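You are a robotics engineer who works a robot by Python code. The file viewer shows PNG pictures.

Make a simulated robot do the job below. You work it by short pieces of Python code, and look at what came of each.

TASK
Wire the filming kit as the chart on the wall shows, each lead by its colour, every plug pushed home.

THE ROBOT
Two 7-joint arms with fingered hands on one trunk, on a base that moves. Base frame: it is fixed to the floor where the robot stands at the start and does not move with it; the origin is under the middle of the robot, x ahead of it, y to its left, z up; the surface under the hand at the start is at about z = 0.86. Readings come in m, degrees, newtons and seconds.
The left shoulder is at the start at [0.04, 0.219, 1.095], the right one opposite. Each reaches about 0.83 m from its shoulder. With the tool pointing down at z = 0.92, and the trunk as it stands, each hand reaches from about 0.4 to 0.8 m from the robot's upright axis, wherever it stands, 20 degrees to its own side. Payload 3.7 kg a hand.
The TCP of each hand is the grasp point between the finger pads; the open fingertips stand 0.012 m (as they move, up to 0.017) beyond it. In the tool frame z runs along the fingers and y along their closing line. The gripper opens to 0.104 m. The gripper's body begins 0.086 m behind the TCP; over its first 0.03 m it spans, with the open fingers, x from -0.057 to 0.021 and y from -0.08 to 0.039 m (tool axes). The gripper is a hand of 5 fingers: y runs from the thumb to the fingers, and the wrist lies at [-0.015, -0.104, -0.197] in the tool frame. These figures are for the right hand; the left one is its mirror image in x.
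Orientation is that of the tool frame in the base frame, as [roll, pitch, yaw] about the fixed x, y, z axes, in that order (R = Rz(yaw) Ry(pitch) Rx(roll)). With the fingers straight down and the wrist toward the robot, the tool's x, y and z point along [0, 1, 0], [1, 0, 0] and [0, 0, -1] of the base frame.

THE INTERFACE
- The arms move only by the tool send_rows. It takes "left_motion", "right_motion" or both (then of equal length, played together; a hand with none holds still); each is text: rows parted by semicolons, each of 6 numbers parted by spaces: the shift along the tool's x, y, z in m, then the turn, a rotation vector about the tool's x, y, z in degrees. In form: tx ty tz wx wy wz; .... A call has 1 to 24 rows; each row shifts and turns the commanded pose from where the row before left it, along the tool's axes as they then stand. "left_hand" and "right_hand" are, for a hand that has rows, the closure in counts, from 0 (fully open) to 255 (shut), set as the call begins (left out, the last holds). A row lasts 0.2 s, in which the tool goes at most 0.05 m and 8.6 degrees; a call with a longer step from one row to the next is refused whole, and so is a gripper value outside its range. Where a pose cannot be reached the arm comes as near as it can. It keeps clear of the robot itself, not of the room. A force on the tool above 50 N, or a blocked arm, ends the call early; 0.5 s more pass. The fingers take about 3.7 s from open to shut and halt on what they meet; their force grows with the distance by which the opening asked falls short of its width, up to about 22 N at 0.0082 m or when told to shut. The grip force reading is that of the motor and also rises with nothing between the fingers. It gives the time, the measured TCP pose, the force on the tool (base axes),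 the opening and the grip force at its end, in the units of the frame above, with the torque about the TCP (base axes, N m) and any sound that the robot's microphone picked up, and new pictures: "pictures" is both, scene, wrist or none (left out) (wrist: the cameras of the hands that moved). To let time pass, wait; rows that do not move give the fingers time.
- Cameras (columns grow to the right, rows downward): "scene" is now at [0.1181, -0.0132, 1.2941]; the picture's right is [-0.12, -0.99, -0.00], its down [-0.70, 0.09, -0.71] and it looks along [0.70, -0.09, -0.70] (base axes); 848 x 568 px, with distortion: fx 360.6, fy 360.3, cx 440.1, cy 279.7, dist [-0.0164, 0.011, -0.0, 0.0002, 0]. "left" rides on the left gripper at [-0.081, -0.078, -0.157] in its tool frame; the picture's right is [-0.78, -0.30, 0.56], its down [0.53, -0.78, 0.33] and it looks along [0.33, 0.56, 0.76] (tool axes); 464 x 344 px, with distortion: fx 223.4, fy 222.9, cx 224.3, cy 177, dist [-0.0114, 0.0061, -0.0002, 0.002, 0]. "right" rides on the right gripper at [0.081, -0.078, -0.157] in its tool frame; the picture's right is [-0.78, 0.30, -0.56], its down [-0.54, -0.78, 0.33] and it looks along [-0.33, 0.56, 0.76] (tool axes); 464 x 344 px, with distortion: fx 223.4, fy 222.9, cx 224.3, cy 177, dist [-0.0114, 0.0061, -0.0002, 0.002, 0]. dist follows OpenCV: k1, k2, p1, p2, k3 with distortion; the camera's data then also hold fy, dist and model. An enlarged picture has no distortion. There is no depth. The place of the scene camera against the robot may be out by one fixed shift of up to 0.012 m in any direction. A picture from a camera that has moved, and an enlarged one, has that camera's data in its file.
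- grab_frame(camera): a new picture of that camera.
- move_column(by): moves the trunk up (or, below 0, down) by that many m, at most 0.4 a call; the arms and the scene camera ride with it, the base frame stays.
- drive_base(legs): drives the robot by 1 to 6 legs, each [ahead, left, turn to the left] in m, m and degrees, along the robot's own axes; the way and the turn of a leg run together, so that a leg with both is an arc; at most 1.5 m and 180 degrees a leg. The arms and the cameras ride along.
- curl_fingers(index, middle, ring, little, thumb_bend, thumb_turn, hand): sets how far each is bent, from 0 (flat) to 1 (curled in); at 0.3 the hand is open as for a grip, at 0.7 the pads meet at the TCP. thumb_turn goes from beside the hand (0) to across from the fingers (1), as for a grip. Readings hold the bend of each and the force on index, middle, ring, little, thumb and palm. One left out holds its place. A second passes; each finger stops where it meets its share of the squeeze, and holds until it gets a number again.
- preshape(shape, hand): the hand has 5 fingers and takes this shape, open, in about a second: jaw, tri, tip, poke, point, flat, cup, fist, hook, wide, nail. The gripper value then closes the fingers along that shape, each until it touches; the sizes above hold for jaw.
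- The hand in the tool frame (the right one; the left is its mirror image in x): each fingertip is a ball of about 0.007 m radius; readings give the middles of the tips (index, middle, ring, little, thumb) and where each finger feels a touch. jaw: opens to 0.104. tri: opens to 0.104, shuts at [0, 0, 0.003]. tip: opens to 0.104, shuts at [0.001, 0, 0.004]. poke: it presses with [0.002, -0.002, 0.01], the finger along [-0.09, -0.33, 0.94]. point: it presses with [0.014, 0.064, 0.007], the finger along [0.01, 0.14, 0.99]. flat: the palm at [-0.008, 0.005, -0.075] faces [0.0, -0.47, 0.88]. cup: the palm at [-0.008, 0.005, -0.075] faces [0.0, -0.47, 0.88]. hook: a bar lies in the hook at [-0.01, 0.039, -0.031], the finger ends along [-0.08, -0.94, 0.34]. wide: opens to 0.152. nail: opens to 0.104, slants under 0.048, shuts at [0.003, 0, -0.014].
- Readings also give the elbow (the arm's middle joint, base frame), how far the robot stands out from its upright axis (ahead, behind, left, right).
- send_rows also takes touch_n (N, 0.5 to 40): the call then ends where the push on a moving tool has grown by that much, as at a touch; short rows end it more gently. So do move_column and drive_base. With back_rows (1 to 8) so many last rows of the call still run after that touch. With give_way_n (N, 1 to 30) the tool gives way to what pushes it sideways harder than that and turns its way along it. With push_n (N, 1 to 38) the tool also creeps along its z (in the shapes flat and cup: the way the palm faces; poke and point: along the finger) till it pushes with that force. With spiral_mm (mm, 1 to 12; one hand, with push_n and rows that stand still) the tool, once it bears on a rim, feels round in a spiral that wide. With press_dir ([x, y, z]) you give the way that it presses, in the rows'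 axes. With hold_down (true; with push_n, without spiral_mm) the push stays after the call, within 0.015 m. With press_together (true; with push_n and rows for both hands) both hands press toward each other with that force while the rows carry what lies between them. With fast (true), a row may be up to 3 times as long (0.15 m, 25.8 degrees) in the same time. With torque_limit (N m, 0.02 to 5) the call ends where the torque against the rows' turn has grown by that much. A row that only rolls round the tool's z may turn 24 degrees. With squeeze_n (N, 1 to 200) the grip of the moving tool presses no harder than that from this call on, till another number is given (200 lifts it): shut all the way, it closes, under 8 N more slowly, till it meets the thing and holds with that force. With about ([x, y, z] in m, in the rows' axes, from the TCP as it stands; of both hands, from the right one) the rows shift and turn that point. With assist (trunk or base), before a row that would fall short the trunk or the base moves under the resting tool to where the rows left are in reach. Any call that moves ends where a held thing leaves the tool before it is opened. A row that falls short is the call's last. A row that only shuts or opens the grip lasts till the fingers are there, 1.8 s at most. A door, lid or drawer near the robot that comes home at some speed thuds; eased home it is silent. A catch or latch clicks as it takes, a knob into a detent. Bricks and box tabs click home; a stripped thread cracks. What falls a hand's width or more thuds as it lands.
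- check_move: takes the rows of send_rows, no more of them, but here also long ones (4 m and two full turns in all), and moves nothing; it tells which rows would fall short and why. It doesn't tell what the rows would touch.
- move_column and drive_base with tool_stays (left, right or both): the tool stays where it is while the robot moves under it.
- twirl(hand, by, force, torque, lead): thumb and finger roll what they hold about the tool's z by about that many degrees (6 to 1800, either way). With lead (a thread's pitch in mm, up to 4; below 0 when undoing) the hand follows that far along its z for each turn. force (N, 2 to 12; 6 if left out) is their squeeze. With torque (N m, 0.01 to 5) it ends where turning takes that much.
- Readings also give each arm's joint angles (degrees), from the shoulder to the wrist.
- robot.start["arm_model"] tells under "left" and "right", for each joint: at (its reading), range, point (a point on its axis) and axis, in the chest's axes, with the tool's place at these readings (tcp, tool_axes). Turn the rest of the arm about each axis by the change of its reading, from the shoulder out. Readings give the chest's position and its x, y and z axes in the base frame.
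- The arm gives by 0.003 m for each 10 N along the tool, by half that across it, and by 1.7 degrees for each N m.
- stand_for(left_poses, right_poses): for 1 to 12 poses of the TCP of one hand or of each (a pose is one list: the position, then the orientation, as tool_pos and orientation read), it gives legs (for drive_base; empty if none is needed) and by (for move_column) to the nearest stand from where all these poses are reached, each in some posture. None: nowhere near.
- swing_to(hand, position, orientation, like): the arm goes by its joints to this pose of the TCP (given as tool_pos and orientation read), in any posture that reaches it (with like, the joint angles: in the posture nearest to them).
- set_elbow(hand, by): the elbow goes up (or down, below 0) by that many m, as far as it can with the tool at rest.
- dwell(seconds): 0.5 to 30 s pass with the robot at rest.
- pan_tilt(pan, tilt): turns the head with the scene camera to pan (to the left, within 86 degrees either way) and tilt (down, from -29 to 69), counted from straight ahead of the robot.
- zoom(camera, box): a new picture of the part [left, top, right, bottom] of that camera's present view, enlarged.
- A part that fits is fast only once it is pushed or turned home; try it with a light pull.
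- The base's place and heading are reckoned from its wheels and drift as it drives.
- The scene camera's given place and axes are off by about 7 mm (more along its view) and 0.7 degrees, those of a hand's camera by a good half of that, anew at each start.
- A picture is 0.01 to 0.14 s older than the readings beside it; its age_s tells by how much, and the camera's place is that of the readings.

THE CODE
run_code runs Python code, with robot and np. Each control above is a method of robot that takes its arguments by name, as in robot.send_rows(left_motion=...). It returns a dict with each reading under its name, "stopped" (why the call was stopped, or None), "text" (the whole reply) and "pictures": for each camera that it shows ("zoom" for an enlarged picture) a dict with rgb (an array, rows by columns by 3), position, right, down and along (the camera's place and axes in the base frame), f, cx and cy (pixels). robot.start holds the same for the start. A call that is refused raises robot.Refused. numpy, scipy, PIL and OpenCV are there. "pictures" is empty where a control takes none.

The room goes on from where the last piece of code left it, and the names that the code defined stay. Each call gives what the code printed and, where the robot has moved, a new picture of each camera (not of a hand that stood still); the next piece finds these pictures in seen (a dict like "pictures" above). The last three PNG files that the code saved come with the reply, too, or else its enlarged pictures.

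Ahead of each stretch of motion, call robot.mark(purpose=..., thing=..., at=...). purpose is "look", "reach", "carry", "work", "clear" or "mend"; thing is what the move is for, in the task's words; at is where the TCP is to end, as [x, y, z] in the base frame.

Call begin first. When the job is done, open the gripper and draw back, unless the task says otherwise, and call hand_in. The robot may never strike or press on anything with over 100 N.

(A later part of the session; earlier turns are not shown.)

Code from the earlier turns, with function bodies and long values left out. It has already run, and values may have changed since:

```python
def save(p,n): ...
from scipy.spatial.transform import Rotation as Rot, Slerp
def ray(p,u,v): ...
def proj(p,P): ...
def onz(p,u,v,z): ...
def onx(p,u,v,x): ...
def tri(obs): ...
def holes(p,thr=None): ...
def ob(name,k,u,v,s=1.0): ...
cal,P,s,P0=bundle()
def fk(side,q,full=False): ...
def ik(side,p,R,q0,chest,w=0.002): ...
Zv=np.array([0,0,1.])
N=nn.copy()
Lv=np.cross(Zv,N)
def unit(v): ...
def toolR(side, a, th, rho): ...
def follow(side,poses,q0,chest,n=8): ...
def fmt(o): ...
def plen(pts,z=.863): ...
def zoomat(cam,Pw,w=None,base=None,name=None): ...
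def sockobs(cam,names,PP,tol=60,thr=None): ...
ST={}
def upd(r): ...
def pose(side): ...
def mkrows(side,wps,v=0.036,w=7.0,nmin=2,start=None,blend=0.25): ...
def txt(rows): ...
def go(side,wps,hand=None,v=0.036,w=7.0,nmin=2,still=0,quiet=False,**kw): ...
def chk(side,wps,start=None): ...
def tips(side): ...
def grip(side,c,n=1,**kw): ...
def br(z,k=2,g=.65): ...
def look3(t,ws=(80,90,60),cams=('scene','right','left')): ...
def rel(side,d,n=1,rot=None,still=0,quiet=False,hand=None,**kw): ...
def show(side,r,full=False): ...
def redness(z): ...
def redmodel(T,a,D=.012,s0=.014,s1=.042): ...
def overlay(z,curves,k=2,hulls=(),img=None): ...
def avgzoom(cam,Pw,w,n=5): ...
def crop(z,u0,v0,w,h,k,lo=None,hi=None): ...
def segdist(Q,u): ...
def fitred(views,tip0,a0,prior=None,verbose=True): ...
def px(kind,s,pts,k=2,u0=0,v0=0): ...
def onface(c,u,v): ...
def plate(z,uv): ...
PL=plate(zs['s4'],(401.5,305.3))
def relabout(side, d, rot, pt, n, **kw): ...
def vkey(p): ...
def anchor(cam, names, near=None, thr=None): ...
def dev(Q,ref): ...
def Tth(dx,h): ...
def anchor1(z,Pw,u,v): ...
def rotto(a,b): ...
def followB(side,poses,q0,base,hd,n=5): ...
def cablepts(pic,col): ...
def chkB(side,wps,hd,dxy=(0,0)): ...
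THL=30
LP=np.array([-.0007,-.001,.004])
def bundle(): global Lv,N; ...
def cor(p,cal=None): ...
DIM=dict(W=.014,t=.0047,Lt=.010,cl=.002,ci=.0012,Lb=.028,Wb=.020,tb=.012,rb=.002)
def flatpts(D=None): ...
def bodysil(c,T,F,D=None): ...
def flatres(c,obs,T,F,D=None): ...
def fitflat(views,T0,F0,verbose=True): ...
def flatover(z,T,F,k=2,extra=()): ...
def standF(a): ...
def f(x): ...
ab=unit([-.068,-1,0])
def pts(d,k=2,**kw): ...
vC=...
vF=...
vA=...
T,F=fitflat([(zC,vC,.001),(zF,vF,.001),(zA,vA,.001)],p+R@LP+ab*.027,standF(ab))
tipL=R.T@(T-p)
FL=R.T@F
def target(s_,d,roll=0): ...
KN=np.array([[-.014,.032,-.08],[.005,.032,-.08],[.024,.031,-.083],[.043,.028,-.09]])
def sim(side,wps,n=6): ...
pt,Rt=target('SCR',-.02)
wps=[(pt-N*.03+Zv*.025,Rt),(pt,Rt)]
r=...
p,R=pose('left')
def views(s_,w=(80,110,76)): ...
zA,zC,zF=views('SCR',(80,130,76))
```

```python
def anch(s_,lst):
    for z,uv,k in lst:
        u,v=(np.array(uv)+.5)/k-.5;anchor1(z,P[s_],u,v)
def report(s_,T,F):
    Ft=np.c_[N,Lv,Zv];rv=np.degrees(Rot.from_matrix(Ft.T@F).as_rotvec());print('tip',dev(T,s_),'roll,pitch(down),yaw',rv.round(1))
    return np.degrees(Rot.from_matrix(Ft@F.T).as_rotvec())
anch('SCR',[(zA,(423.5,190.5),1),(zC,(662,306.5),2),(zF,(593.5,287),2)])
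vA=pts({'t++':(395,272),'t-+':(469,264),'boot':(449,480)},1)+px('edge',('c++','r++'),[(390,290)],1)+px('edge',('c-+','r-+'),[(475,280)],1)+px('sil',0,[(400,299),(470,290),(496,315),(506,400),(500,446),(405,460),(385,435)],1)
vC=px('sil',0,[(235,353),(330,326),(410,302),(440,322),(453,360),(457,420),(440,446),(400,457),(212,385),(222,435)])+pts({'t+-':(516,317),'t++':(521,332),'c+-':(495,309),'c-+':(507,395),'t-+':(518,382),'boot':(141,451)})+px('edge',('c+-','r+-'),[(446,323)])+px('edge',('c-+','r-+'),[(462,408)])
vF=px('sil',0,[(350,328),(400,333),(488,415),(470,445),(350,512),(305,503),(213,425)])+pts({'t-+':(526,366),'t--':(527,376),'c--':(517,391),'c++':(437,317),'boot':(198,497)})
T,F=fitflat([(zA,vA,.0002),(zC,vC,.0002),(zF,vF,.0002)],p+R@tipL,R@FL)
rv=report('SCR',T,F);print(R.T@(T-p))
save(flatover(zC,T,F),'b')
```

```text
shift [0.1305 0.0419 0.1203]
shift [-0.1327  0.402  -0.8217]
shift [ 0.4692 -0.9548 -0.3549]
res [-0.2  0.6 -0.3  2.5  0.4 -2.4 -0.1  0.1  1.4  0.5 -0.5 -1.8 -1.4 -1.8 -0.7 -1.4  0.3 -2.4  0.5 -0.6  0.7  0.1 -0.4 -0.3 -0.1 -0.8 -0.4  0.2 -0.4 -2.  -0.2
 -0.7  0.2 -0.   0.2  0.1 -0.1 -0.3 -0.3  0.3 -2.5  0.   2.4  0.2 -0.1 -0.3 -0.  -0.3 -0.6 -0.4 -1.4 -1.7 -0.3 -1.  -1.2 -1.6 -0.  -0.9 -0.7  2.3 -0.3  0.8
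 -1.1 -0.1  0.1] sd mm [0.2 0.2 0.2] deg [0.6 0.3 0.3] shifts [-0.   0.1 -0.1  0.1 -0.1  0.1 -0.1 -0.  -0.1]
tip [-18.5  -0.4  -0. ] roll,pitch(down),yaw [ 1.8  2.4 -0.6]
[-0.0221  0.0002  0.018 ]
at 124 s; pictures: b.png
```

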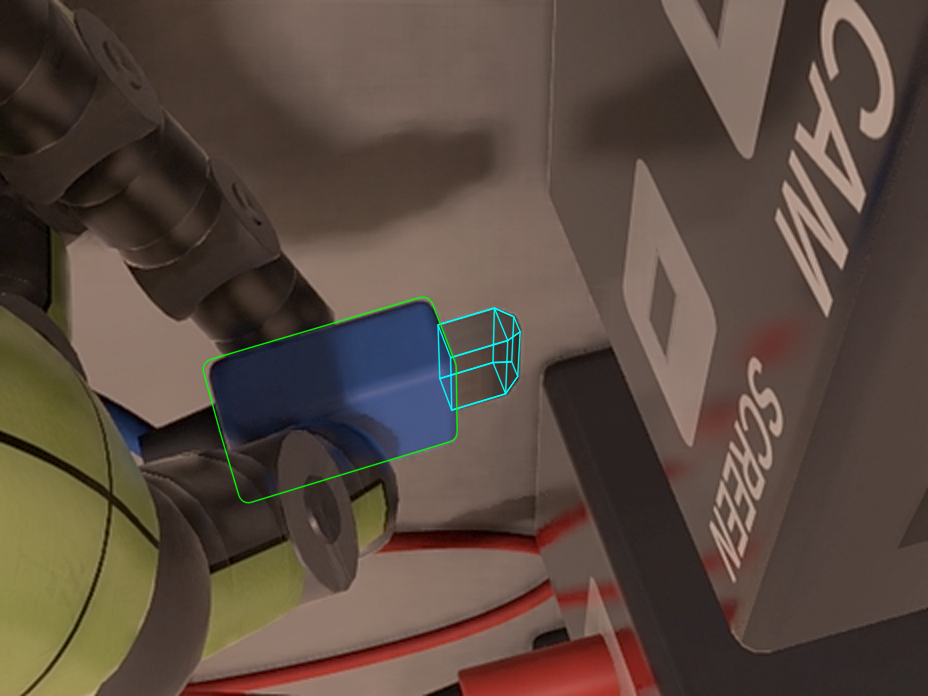

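```python
DIM.update(Lb=.0275,tb=.0101,Wb=.0199)
r=relabout('left',P['SCR']-N*.003-T,rv,T,5,squeeze_n=16)
Ft=np.c_[N,Lv,Zv]
HOLE=np.array([[0,.0073,.0025],[0,-.0073,.0025],[0,-.0073,-.0025],[0,.0073,-.0025]])
zA,zC,zF=views('SCR',(70,100,60))
save(br(zA,1),'a');save(br(zC),'b');save(br(zF),'c')
```

```text
stopped: None t 124.7
{'tool_pos': [0.6765, -0.0513, 0.9061], 'orientation': [-92.7, 0.3, -158.2], 'contact_force': [-0.1, -1.1, -0.3], 'moment': [0.0, 0.02, 0.0], 'finger_gap': 0.0056, 'grasp_force': 15.5, 'bend': [0.67, 1.0, 1.0, 1.0, 0.69, 1.0], 'finger forces': [15.7, 0.0, 0.0, 0.1, 15.4, 0.0], 'fingertips': [[-0.0019, 0.0092, 0.0048], [0.0084, -0.0016, -0.0593], [0.0247, -0.003, -0.0662], [0.037, -0.0053, -0.0707], [0.0002, -0.0099, 0.0033]], 'touch': [[-0.0008, 0.0055, 0.0039], None, None, None, [-0.0002, -0.0046, 0.0027]], 'joint angles': [22.5, 38.7, -34.6, 103.2, 62.0, -51.1, 156.9], 'elbow': [0.3893, 0.3369, 0.9906]}
at 125 s; pictures: scene, left, a.png, b.png, c.png
```

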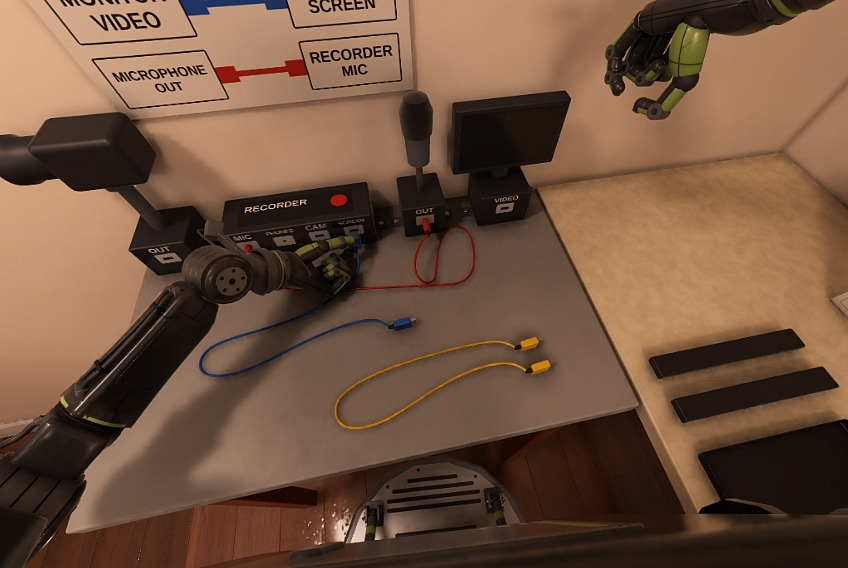

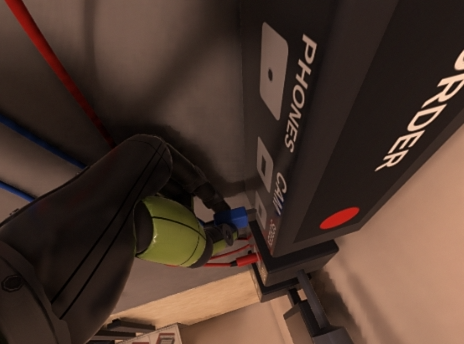

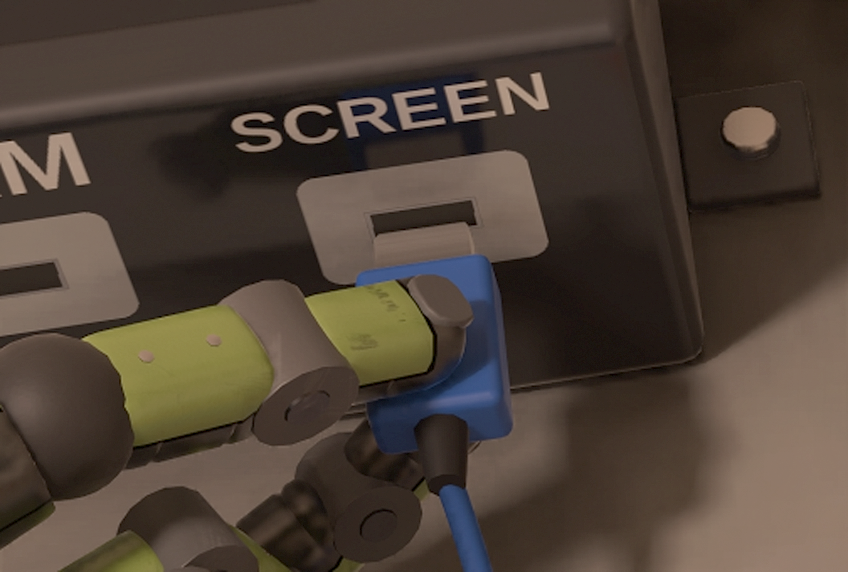

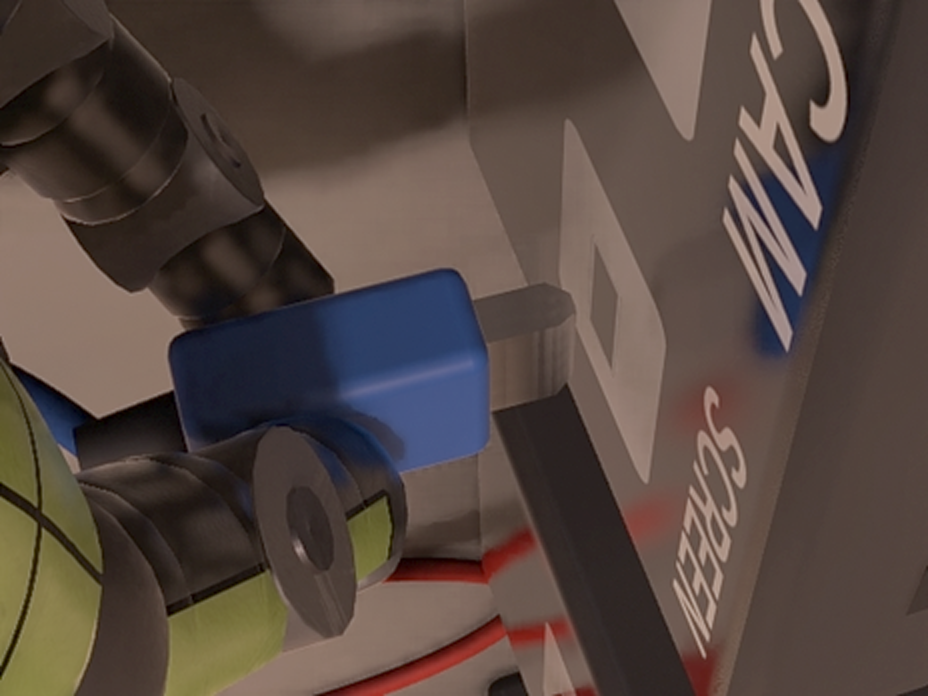

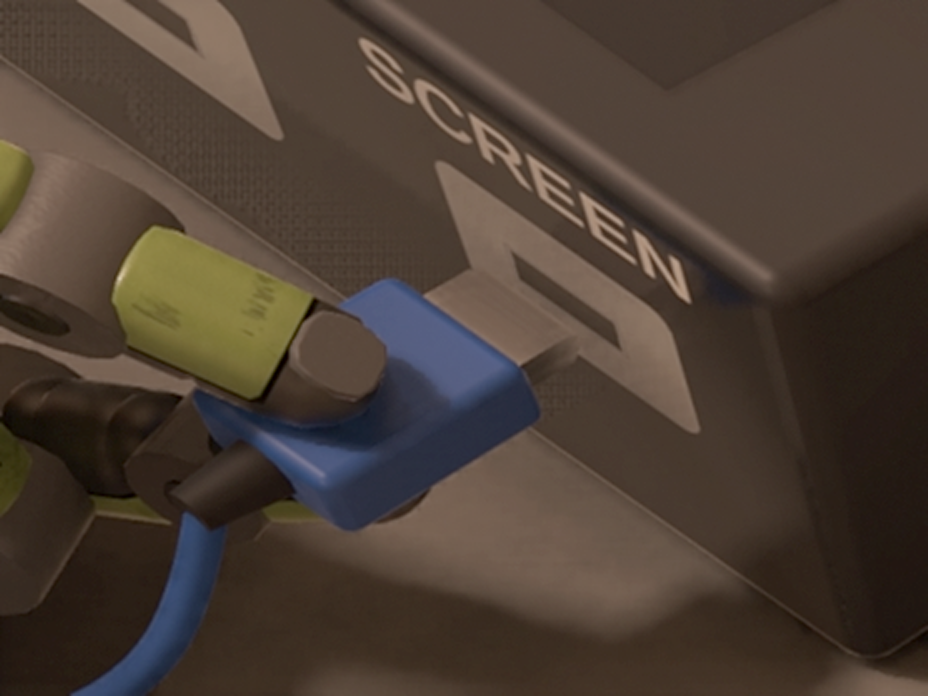

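```python
anch('SCR',[(zA,(423.5,218),1),(zC,(604,306.5),2),(zF,(566,298),2)])
vA=pts({'t++':(380,234),'t-+':(464,223),'boot':(447,479)},1)+px('edge',('c++','r++'),[(374,255)],1)+px('edge',('c-+','r-+'),[(472,243)],1)+px('sil',0,[(385,267),(470,256),(496,290),(508,380),(500,438),(395,454),(371,425)],1)
vC=px('sil',0,[(195,331),(330,294),(430,269),(468,295),(484,345),(490,420),(470,455),(410,471),(171,370),(184,440)])+pts({'t+-':(570,293),'t++':(576,312),'c+-':(545,283),'c-+':(555,395),'t-+':(570,380)})+px('edge',('c+-','r+-'),[(478,300)])+px('edge',('c-+','r-+'),[(498,410)])
vF=px('sil',0,[(360,294),(420,295),(535,395),(515,432),(380,518),(325,518),(203,415)])+pts({'c++':(471,269),'boot':(190,508)})
p,R=pose('left');T,F=fitflat([(zA,vA,.0002),(zC,vC,.0002),(zF,vF,.0002)],P['SCR']-N*.003,Ft,False);rv=report('SCR',T,F)
def feed(s_,T,depth=.004,**kw):
    p,R=pose('left');e=P[s_]-T;lat=e-N*(e@N);d=e@N+depth
    rows=[np.r_[R.T@(lat+N*.001),0,0,0]];n=int(np.ceil((d-.001)/.0025));rows+=[np.r_[R.T@(N*(d-.001)/n),0,0,0]]*n
    r=upd(robot.send_rows(left_motion=txt(rows),**kw));show('left',r);return r
robot.mark(purpose='work',thing='blue plug into recorder SCREEN',at=(p+N*.014).tolist())
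if np.abs(dev(T,'SCR')[1:]).max()<2: r=feed('SCR',T,touch_n=4,squeeze_n=21)
zA,zC,zF=views('SCR',(70,100,60));save(br(zA,1),'a');save(br(zF),'c')
```

```text
shift [-0.0016  0.0053 -0.0015]
shift [ 1.585  -0.175   0.6012]
shift [ 0.2011 -1.1399 -0.6282]
tip [-4.2  0.   1.6] roll,pitch(down),yaw [-0.2 -2.9 -0.5]
stopped: None t 125.8
{'tool_pos': [0.6822, -0.0517, 0.9039], 'orientation': [-92.8, 0.3, -158.2], 'contact_force': [-2.7, 0.5, -0.6], 'moment': [-0.01, 0.02, -0.02], 'finger_gap': 0.0053, 'grasp_force': 20.1, 'bend': [0.68, 1.0, 1.0, 1.0, 0.69, 1.0], 'finger forces': [20.3, 0.0, 0.1, 0.0, 19.9, 0.1], 'fingertips': [[-0.0019, 0.0092, 0.0048], [0.0084, -0.0016, -0.0593], [0.0247, -0.003, -0.0662], [0.037, -0.0053, -0.0707], [0.0006, -0.0103, 0.0027]], 'touch': [[-0.0015, 0.0058, 0.0029], None, None, None, [0.0, -0.0047, 0.0034]], 'joint angles': [24.1, 38.6, -35.8, 101.2, 63.1, -50.5, 156.0], 'elbow': [0.397, 0.3351, 0.9907]}
at 126 s; pictures: scene, left, a.png, c.png
```

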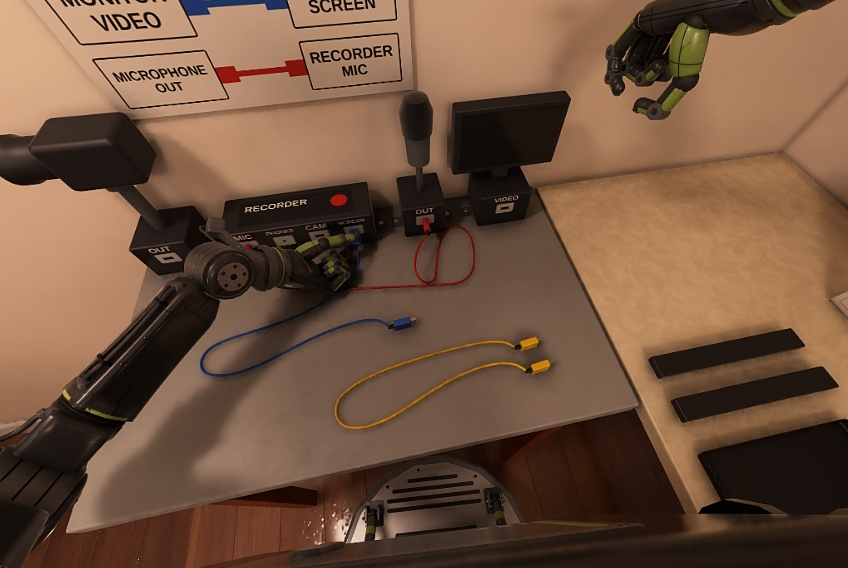

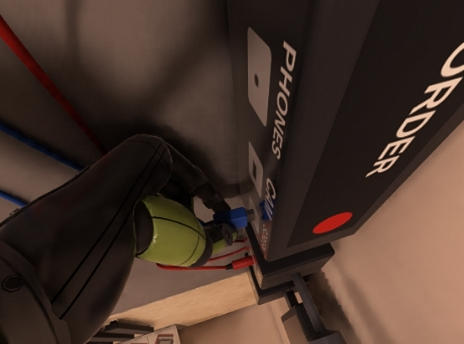

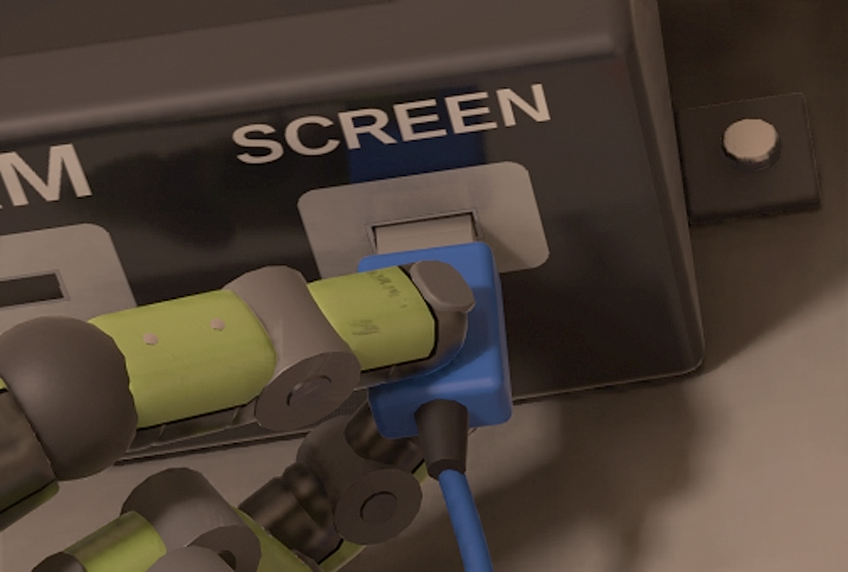

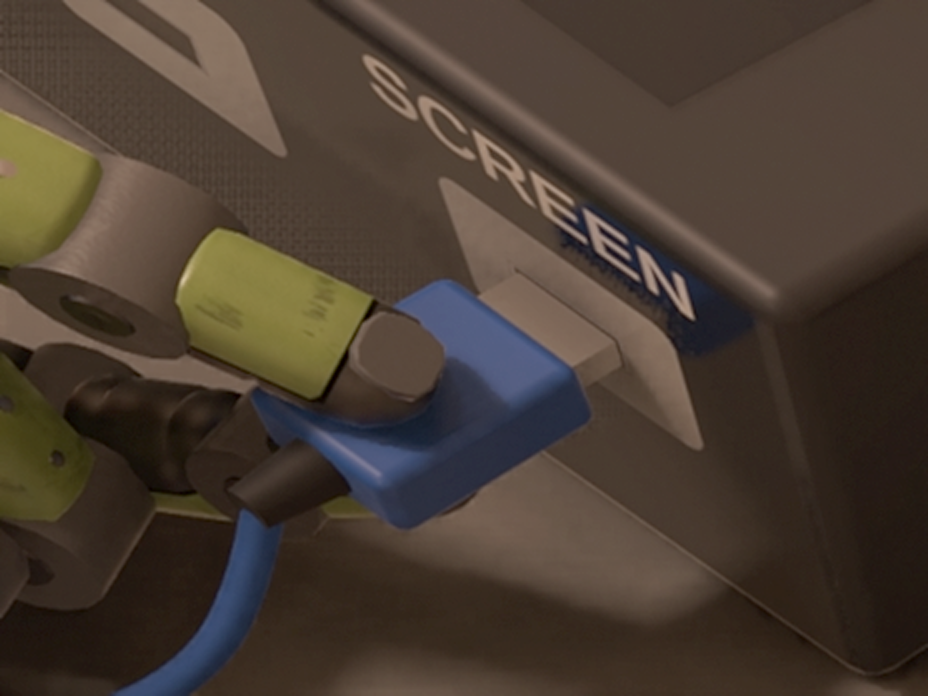

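```python
def push(d,up=0,lat=0,n=4,touch=16):
    p,R=pose('left');rows=[np.r_[R.T@(N*d/n+(Zv*up+Lv*lat)*(i==0)),0,0,0] for i in range(n)]
    r=upd(robot.send_rows(left_motion=txt(rows),touch_n=touch));show('left',r);return r
r=push(.012,.0012)
zA,zC,zF=views('SCR',(70,100,60));save(br(zA,1),'a');save(br(zF),'c')
```

```text
stopped: None t 126.9
{'tool_pos': [0.6885, -0.052, 0.9024], 'orientation': [-93.2, 0.0, -158.4], 'contact_force': [-12.4, 4.1, -2.0], 'moment': [-0.03, 0.06, -0.07], 'finger_gap': 0.0054, 'grasp_force': 21.0, 'bend': [0.66, 1.0, 1.0, 1.0, 0.69, 1.0], 'finger forces': [20.2, 0.1, 0.0, 0.1, 20.7, 0.0], 'fingertips': [[-0.0011, 0.0117, 0.0045], [0.0084, -0.0016, -0.0593], [0.0247, -0.003, -0.0662], [0.037, -0.0053, -0.0707], [0.0024, -0.0076, 0.0023]], 'touch': [[-0.0011, 0.0058, 0.0033], None, None, None, [0.0033, -0.003, 0.0032]], 'joint angles': [25.4, 38.0, -36.0, 99.0, 64.7, -51.0, 154.3], 'elbow': [0.3995, 0.3294, 0.9918]}
at 127 s; pictures: scene, left, a.png, c.png
```

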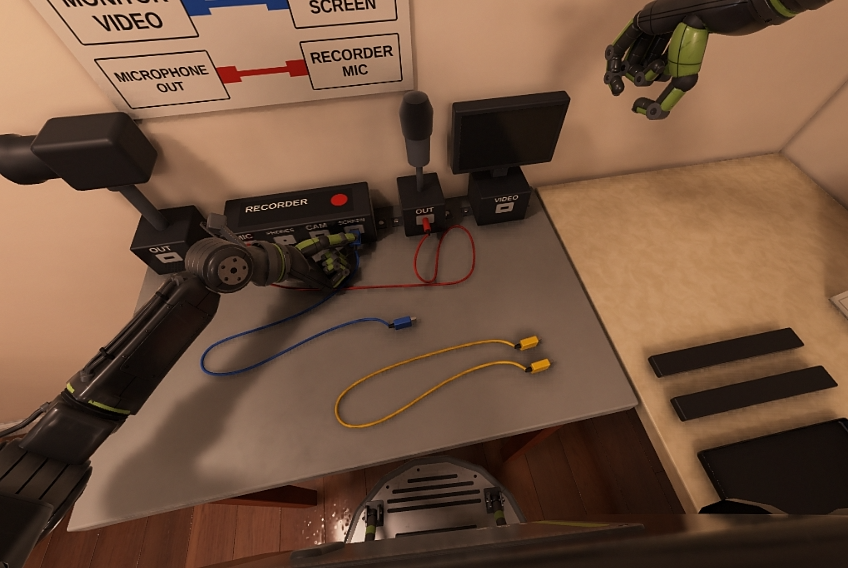

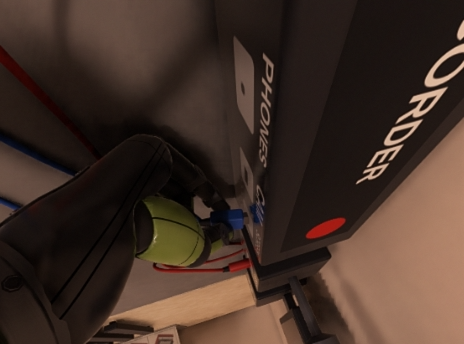

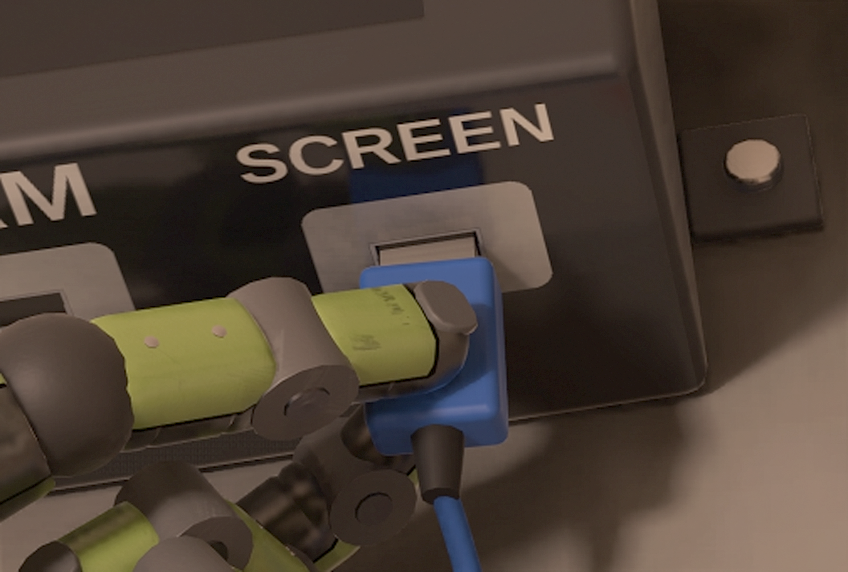

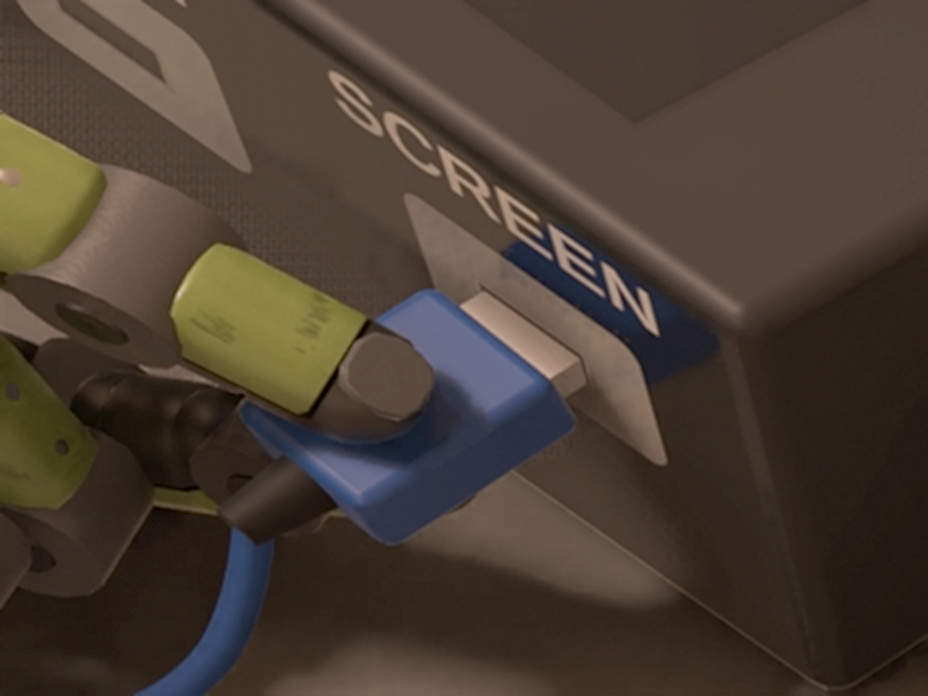

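```python
anch('SCR',[(zA,(427,249),1),(zF,(535,329),2)])
vA=px('pt','boot',[(440,490)],1)+px('edge',('c++','r++'),[(380,258)],1)+px('edge',('c-+','r-+'),[(477,248)],1)+px('sil',0,[(385,266),(470,257),(497,290),(507,390),(495,444),(395,455),(369,425)],1)
vF=px('sil',0,[(395,311),(460,306),(570,408),(545,448),(415,531),(365,528),(246,428)])+pts({'boot':(238,528)})
T,F=fitflat([(zA,vA,.0002),(zF,vF,.0002)],P['SCR']+N*.004,Ft);rv=report('SCR',T,F);print(dev(T-F[:,0]*.026,'SCR'))
save(flatover(zC,T,F,2,[P['SCR']+PL]),'b')
```

```text
shift [ 0.0129 -0.1274  0.0135]
shift [-0.4451  0.3575 -0.0233]
res [ 0.1  0.1  0.2  1.3  0.9  0.2 -2.7  0.2  2.2 -3.  -0.   0.4  2.6 -0.7 -0.1 -0.1 -0.2 -2.4  0.5  0.1 -0.5 -0.9 -0.2  0.9 -0.3 -0.7] sd mm [0.4 0.3 0.6] deg [1.4 1.  0.4] shifts [ 0.  0.  0. -0. -0. -0.]
tip [ 4.6 -0.3 -0.5] roll,pitch(down),yaw [ 2.6 -8.4 -2.7]
[-21.1   1.   -4.2]
at 127 s; pictures: b.png
```

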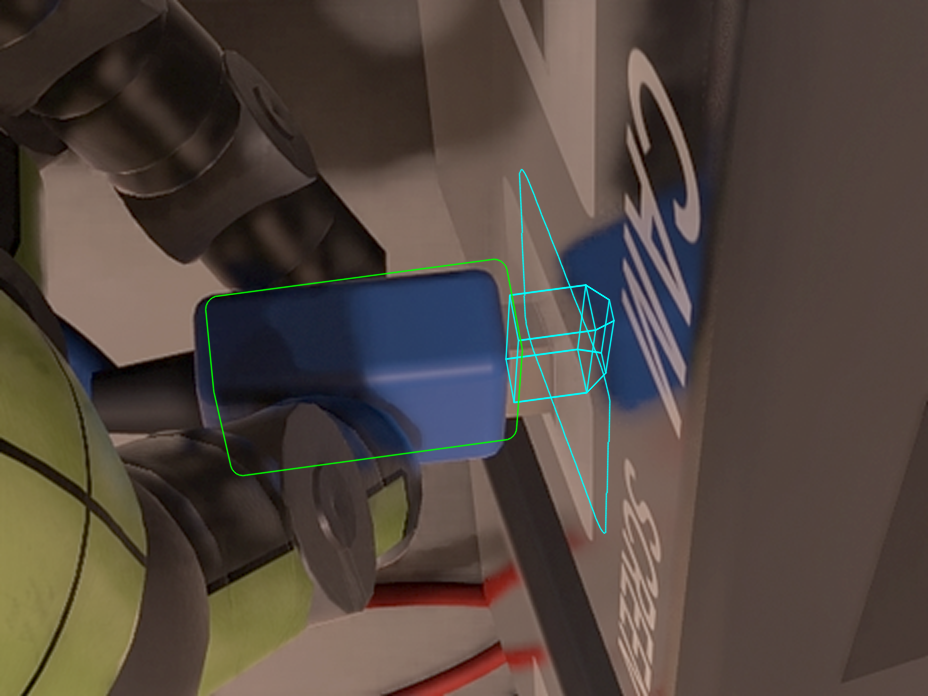

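```python
p,R=pose('left');rows=[np.r_[R.T@(Zv*.0018-Lv*.0007),0,0,0]]*2+[np.r_[R.T@(N*.002),0,0,0]]*2
r=upd(robot.send_rows(left_motion=txt(rows),touch_n=8));show('left',r)
zA,zC,zF=views('SCR',(70,100,60));save(br(zA,1),'a');save(br(zC),'b');save(br(zF),'c')
```

```text
stopped: None t 128.1
{'tool_pos': [0.6928, -0.0548, 0.9068], 'orientation': [-93.2, -0.1, -158.6], 'contact_force': [-17.4, 4.9, -2.1], 'moment': [0.02, 0.11, 0.0], 'finger_gap': 0.0056, 'grasp_force': 21.2, 'bend': [0.66, 1.0, 1.0, 1.0, 0.69, 1.0], 'finger forces': [21.9, 0.0, 0.0, 0.0, 20.6, 0.1], 'fingertips': [[-0.0011, 0.0117, 0.0045], [0.0084, -0.0016, -0.0593], [0.0247, -0.003, -0.0662], [0.037, -0.0053, -0.0707], [0.0019, -0.0079, 0.0025]], 'touch': [[-0.0007, 0.0067, 0.0044], None, None, None, [0.0009, -0.0042, 0.003]], 'joint angles': [26.3, 37.5, -36.0, 98.5, 64.9, -51.9, 154.4], 'elbow': [0.4041, 0.3295, 0.9926]}
['heard: snap']
at 128 s; pictures: scene, left, a.png, b.png, c.png
```

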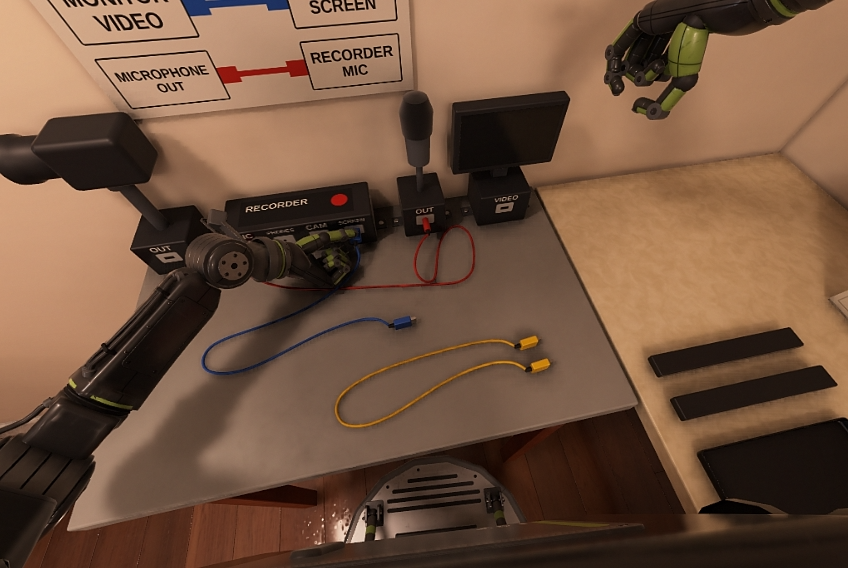

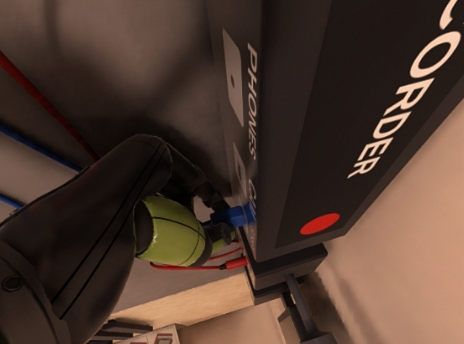

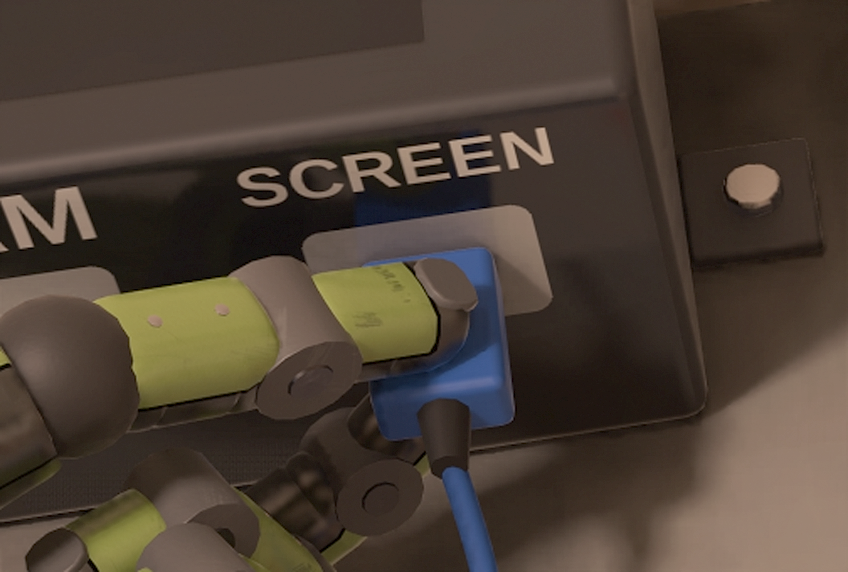

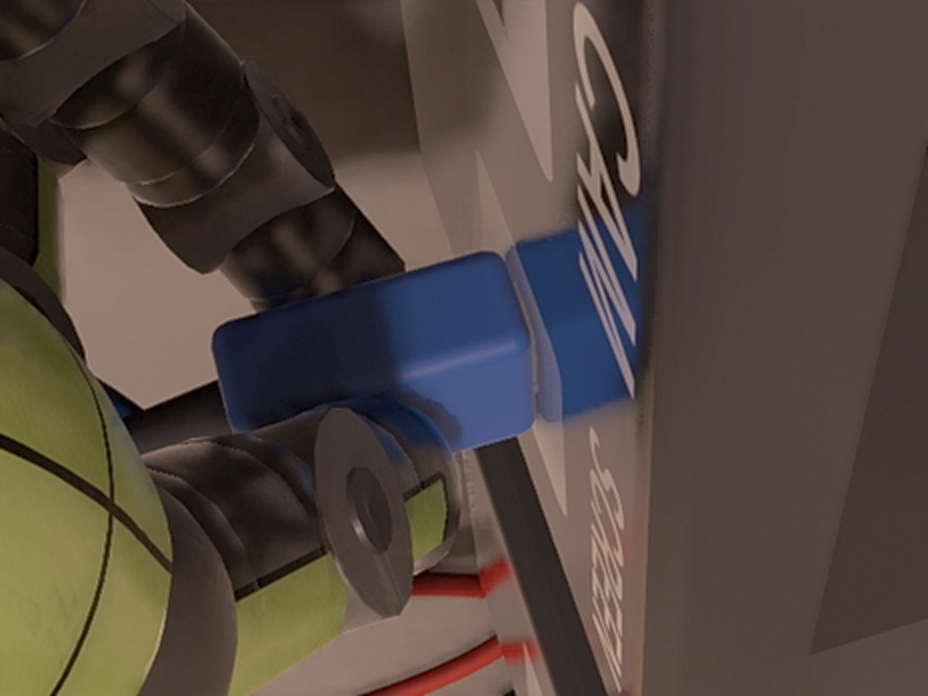

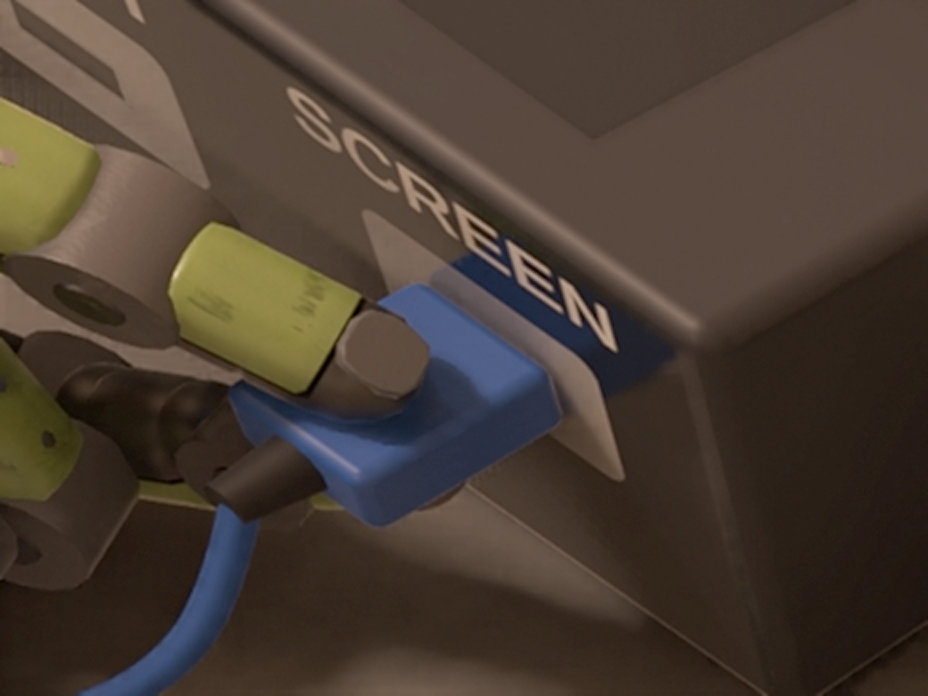

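```python
r=rel('left',-N*.010-Zv*.003+Lv*.001,4,still=2,squeeze_n=5)
zA,zC,zF=views('SCR',(70,100,60));save(br(zC),'b')
zB=avgzoom('scene',P['b2b']+ab*.02,80,2);save(flatover(zB,np.array([.5126,-.1142,.8704]),standF([-.0656,-1,0]),1),'a')
```

```text
stopped: None t 129.6
{'tool_pos': [0.6903, -0.0536, 0.9057], 'orientation': [-92.7, 0.4, -158.2], 'contact_force': [-0.9, 0.4, 0.8], 'mean force': [-0.94, 0.68, -0.03], 'moment': [-0.01, 0.0, -0.02], 'finger_gap': 0.0056, 'grasp_force': 5.4, 'bend': [0.65, 1.0, 1.0, 1.0, 0.68, 1.0], 'finger forces': [5.3, 0.0, 0.0, 0.0, 5.1, 0.1], 'fingertips': [[-0.0009, 0.0112, 0.004], [0.0077, -0.0027, -0.0589], [0.0244, -0.0037, -0.0645], [0.0365, -0.0045, -0.0698], [0.0016, -0.01, 0.0035]], 'touch': [[-0.0011, 0.0069, 0.0039], None, None, None, [0.0011, -0.0042, 0.0025]], 'joint angles': [25.1, 37.9, -35.6, 99.9, 63.5, -51.0, 155.3], 'elbow': [0.3988, 0.3322, 0.9898]}
at 130 s; pictures: scene, left, b.png, a.png
```

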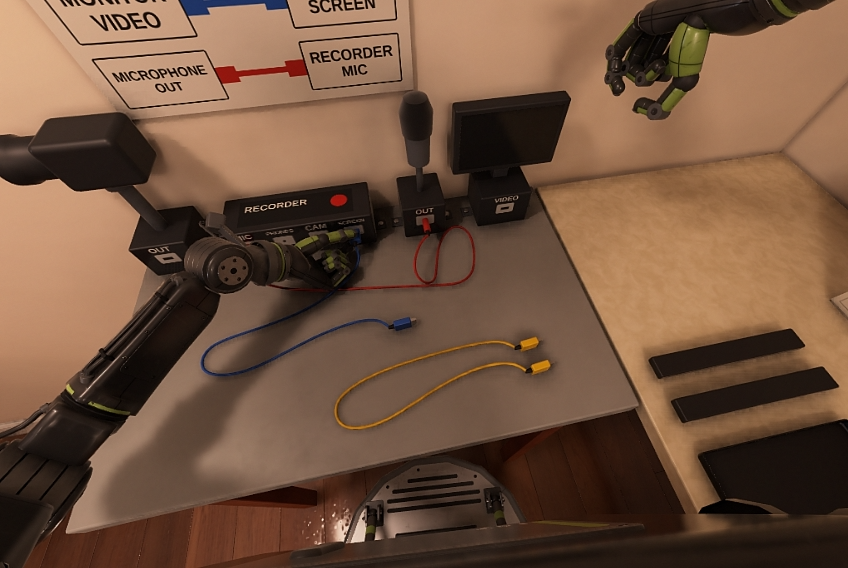

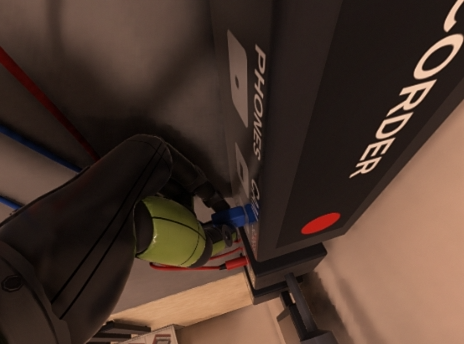

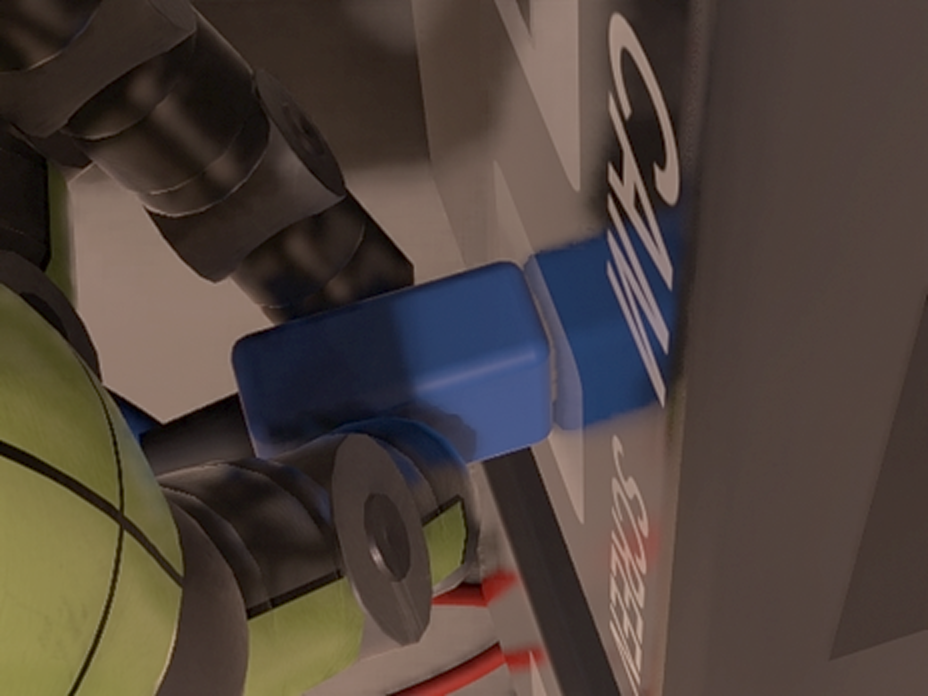

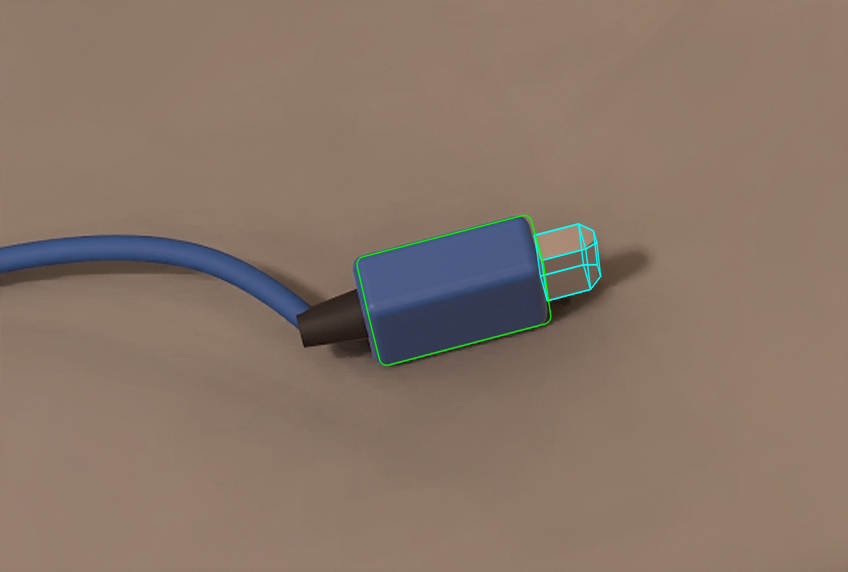

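```python
r=rel('left',-N*.002,1,still=2,quiet=True);print(r['left_mean force'],[l for l in r['text'].split('\n') if 'heard' in l])
zA,zC,zF=views('SCR',(70,100,60));save(br(zC),'c')
def release(thing,c=208):
    p,R=pose('left');e=p-R[:,2]*.032-N*.012+Zv*.04
    robot.mark(purpose='clear',thing=thing,at=e.tolist())
    r=upd(robot.send_rows(left_motion=txt([np.zeros(6)]),left_hand=c))
    r=go('left',[(p-R[:,2]*.03,R),(e,R)],v=.014,quiet=True);print(r['stopped'],r['left_contact_force'],r['left_finger forces'])
release('blue plug in recorder SCREEN')
Tb2=np.array([.5126,-.1140,.8704]);ab=unit([-.0656,-1,0])
Rl=toolR('left',unit(ab+[.03,0,0]),THL,-6);gb=Tb2-ab*.0265+Zv*.0015
robot.mark(purpose='reach',thing='blue lead, second plug',at=(gb-Rl@LP).tolist())
r=go('left',[(gb-Rl@LP+Zv*.06+[.01,0,0],Rl),(gb-Rl@LP+Zv*.022,Rl)])
zC=avgzoom('left',gb+[0,0,.01],120,2);save(flatover(zC,Tb2,standF(ab),2,[t+.001*np.eye(3) for t in tips('left')[[0,4]]]),'b')
print(tips('left')[[0,4]].mean(0),gb)
```

```text
[1.05, 0.08, -0.75] []
None [0.3, -0.9, -0.5] [0.1, 0.1, 0.0, 0.0, 0.0, 0.0]
stopped: None t 138.5
{'tool_pos': [0.5162, -0.0854, 0.8957], 'orientation': [173.1, 30.0, 84.7], 'contact_force': [-0.6, -0.8, 0.7], 'moment': [-0.04, 0.01, 0.02], 'finger_gap': 0.0175, 'grasp_force': 0.0, 'bend': [0.61, 0.93, 0.95, 0.96, 0.63, 1.0], 'finger forces': [0.0, 0.0, 0.0, 0.0, 0.0, 0.0], 'fingertips': [[-0.0009, 0.0169, 0.0053], [0.0084, -0.004, -0.0485], [0.0254, -0.0075, -0.0547], [0.0353, -0.009, -0.0618], [0.0001, -0.0167, 0.0033]], 'joint angles': [35.9, 38.8, -76.2, 133.0, -2.5, -78.6, 107.1], 'elbow': [0.429, 0.3222, 1.0135]}
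[ 0.5166 -0.0879  0.8922] [ 0.5143 -0.0876  0.8719]
at 139 s; pictures: scene, left, c.png, b.png
```

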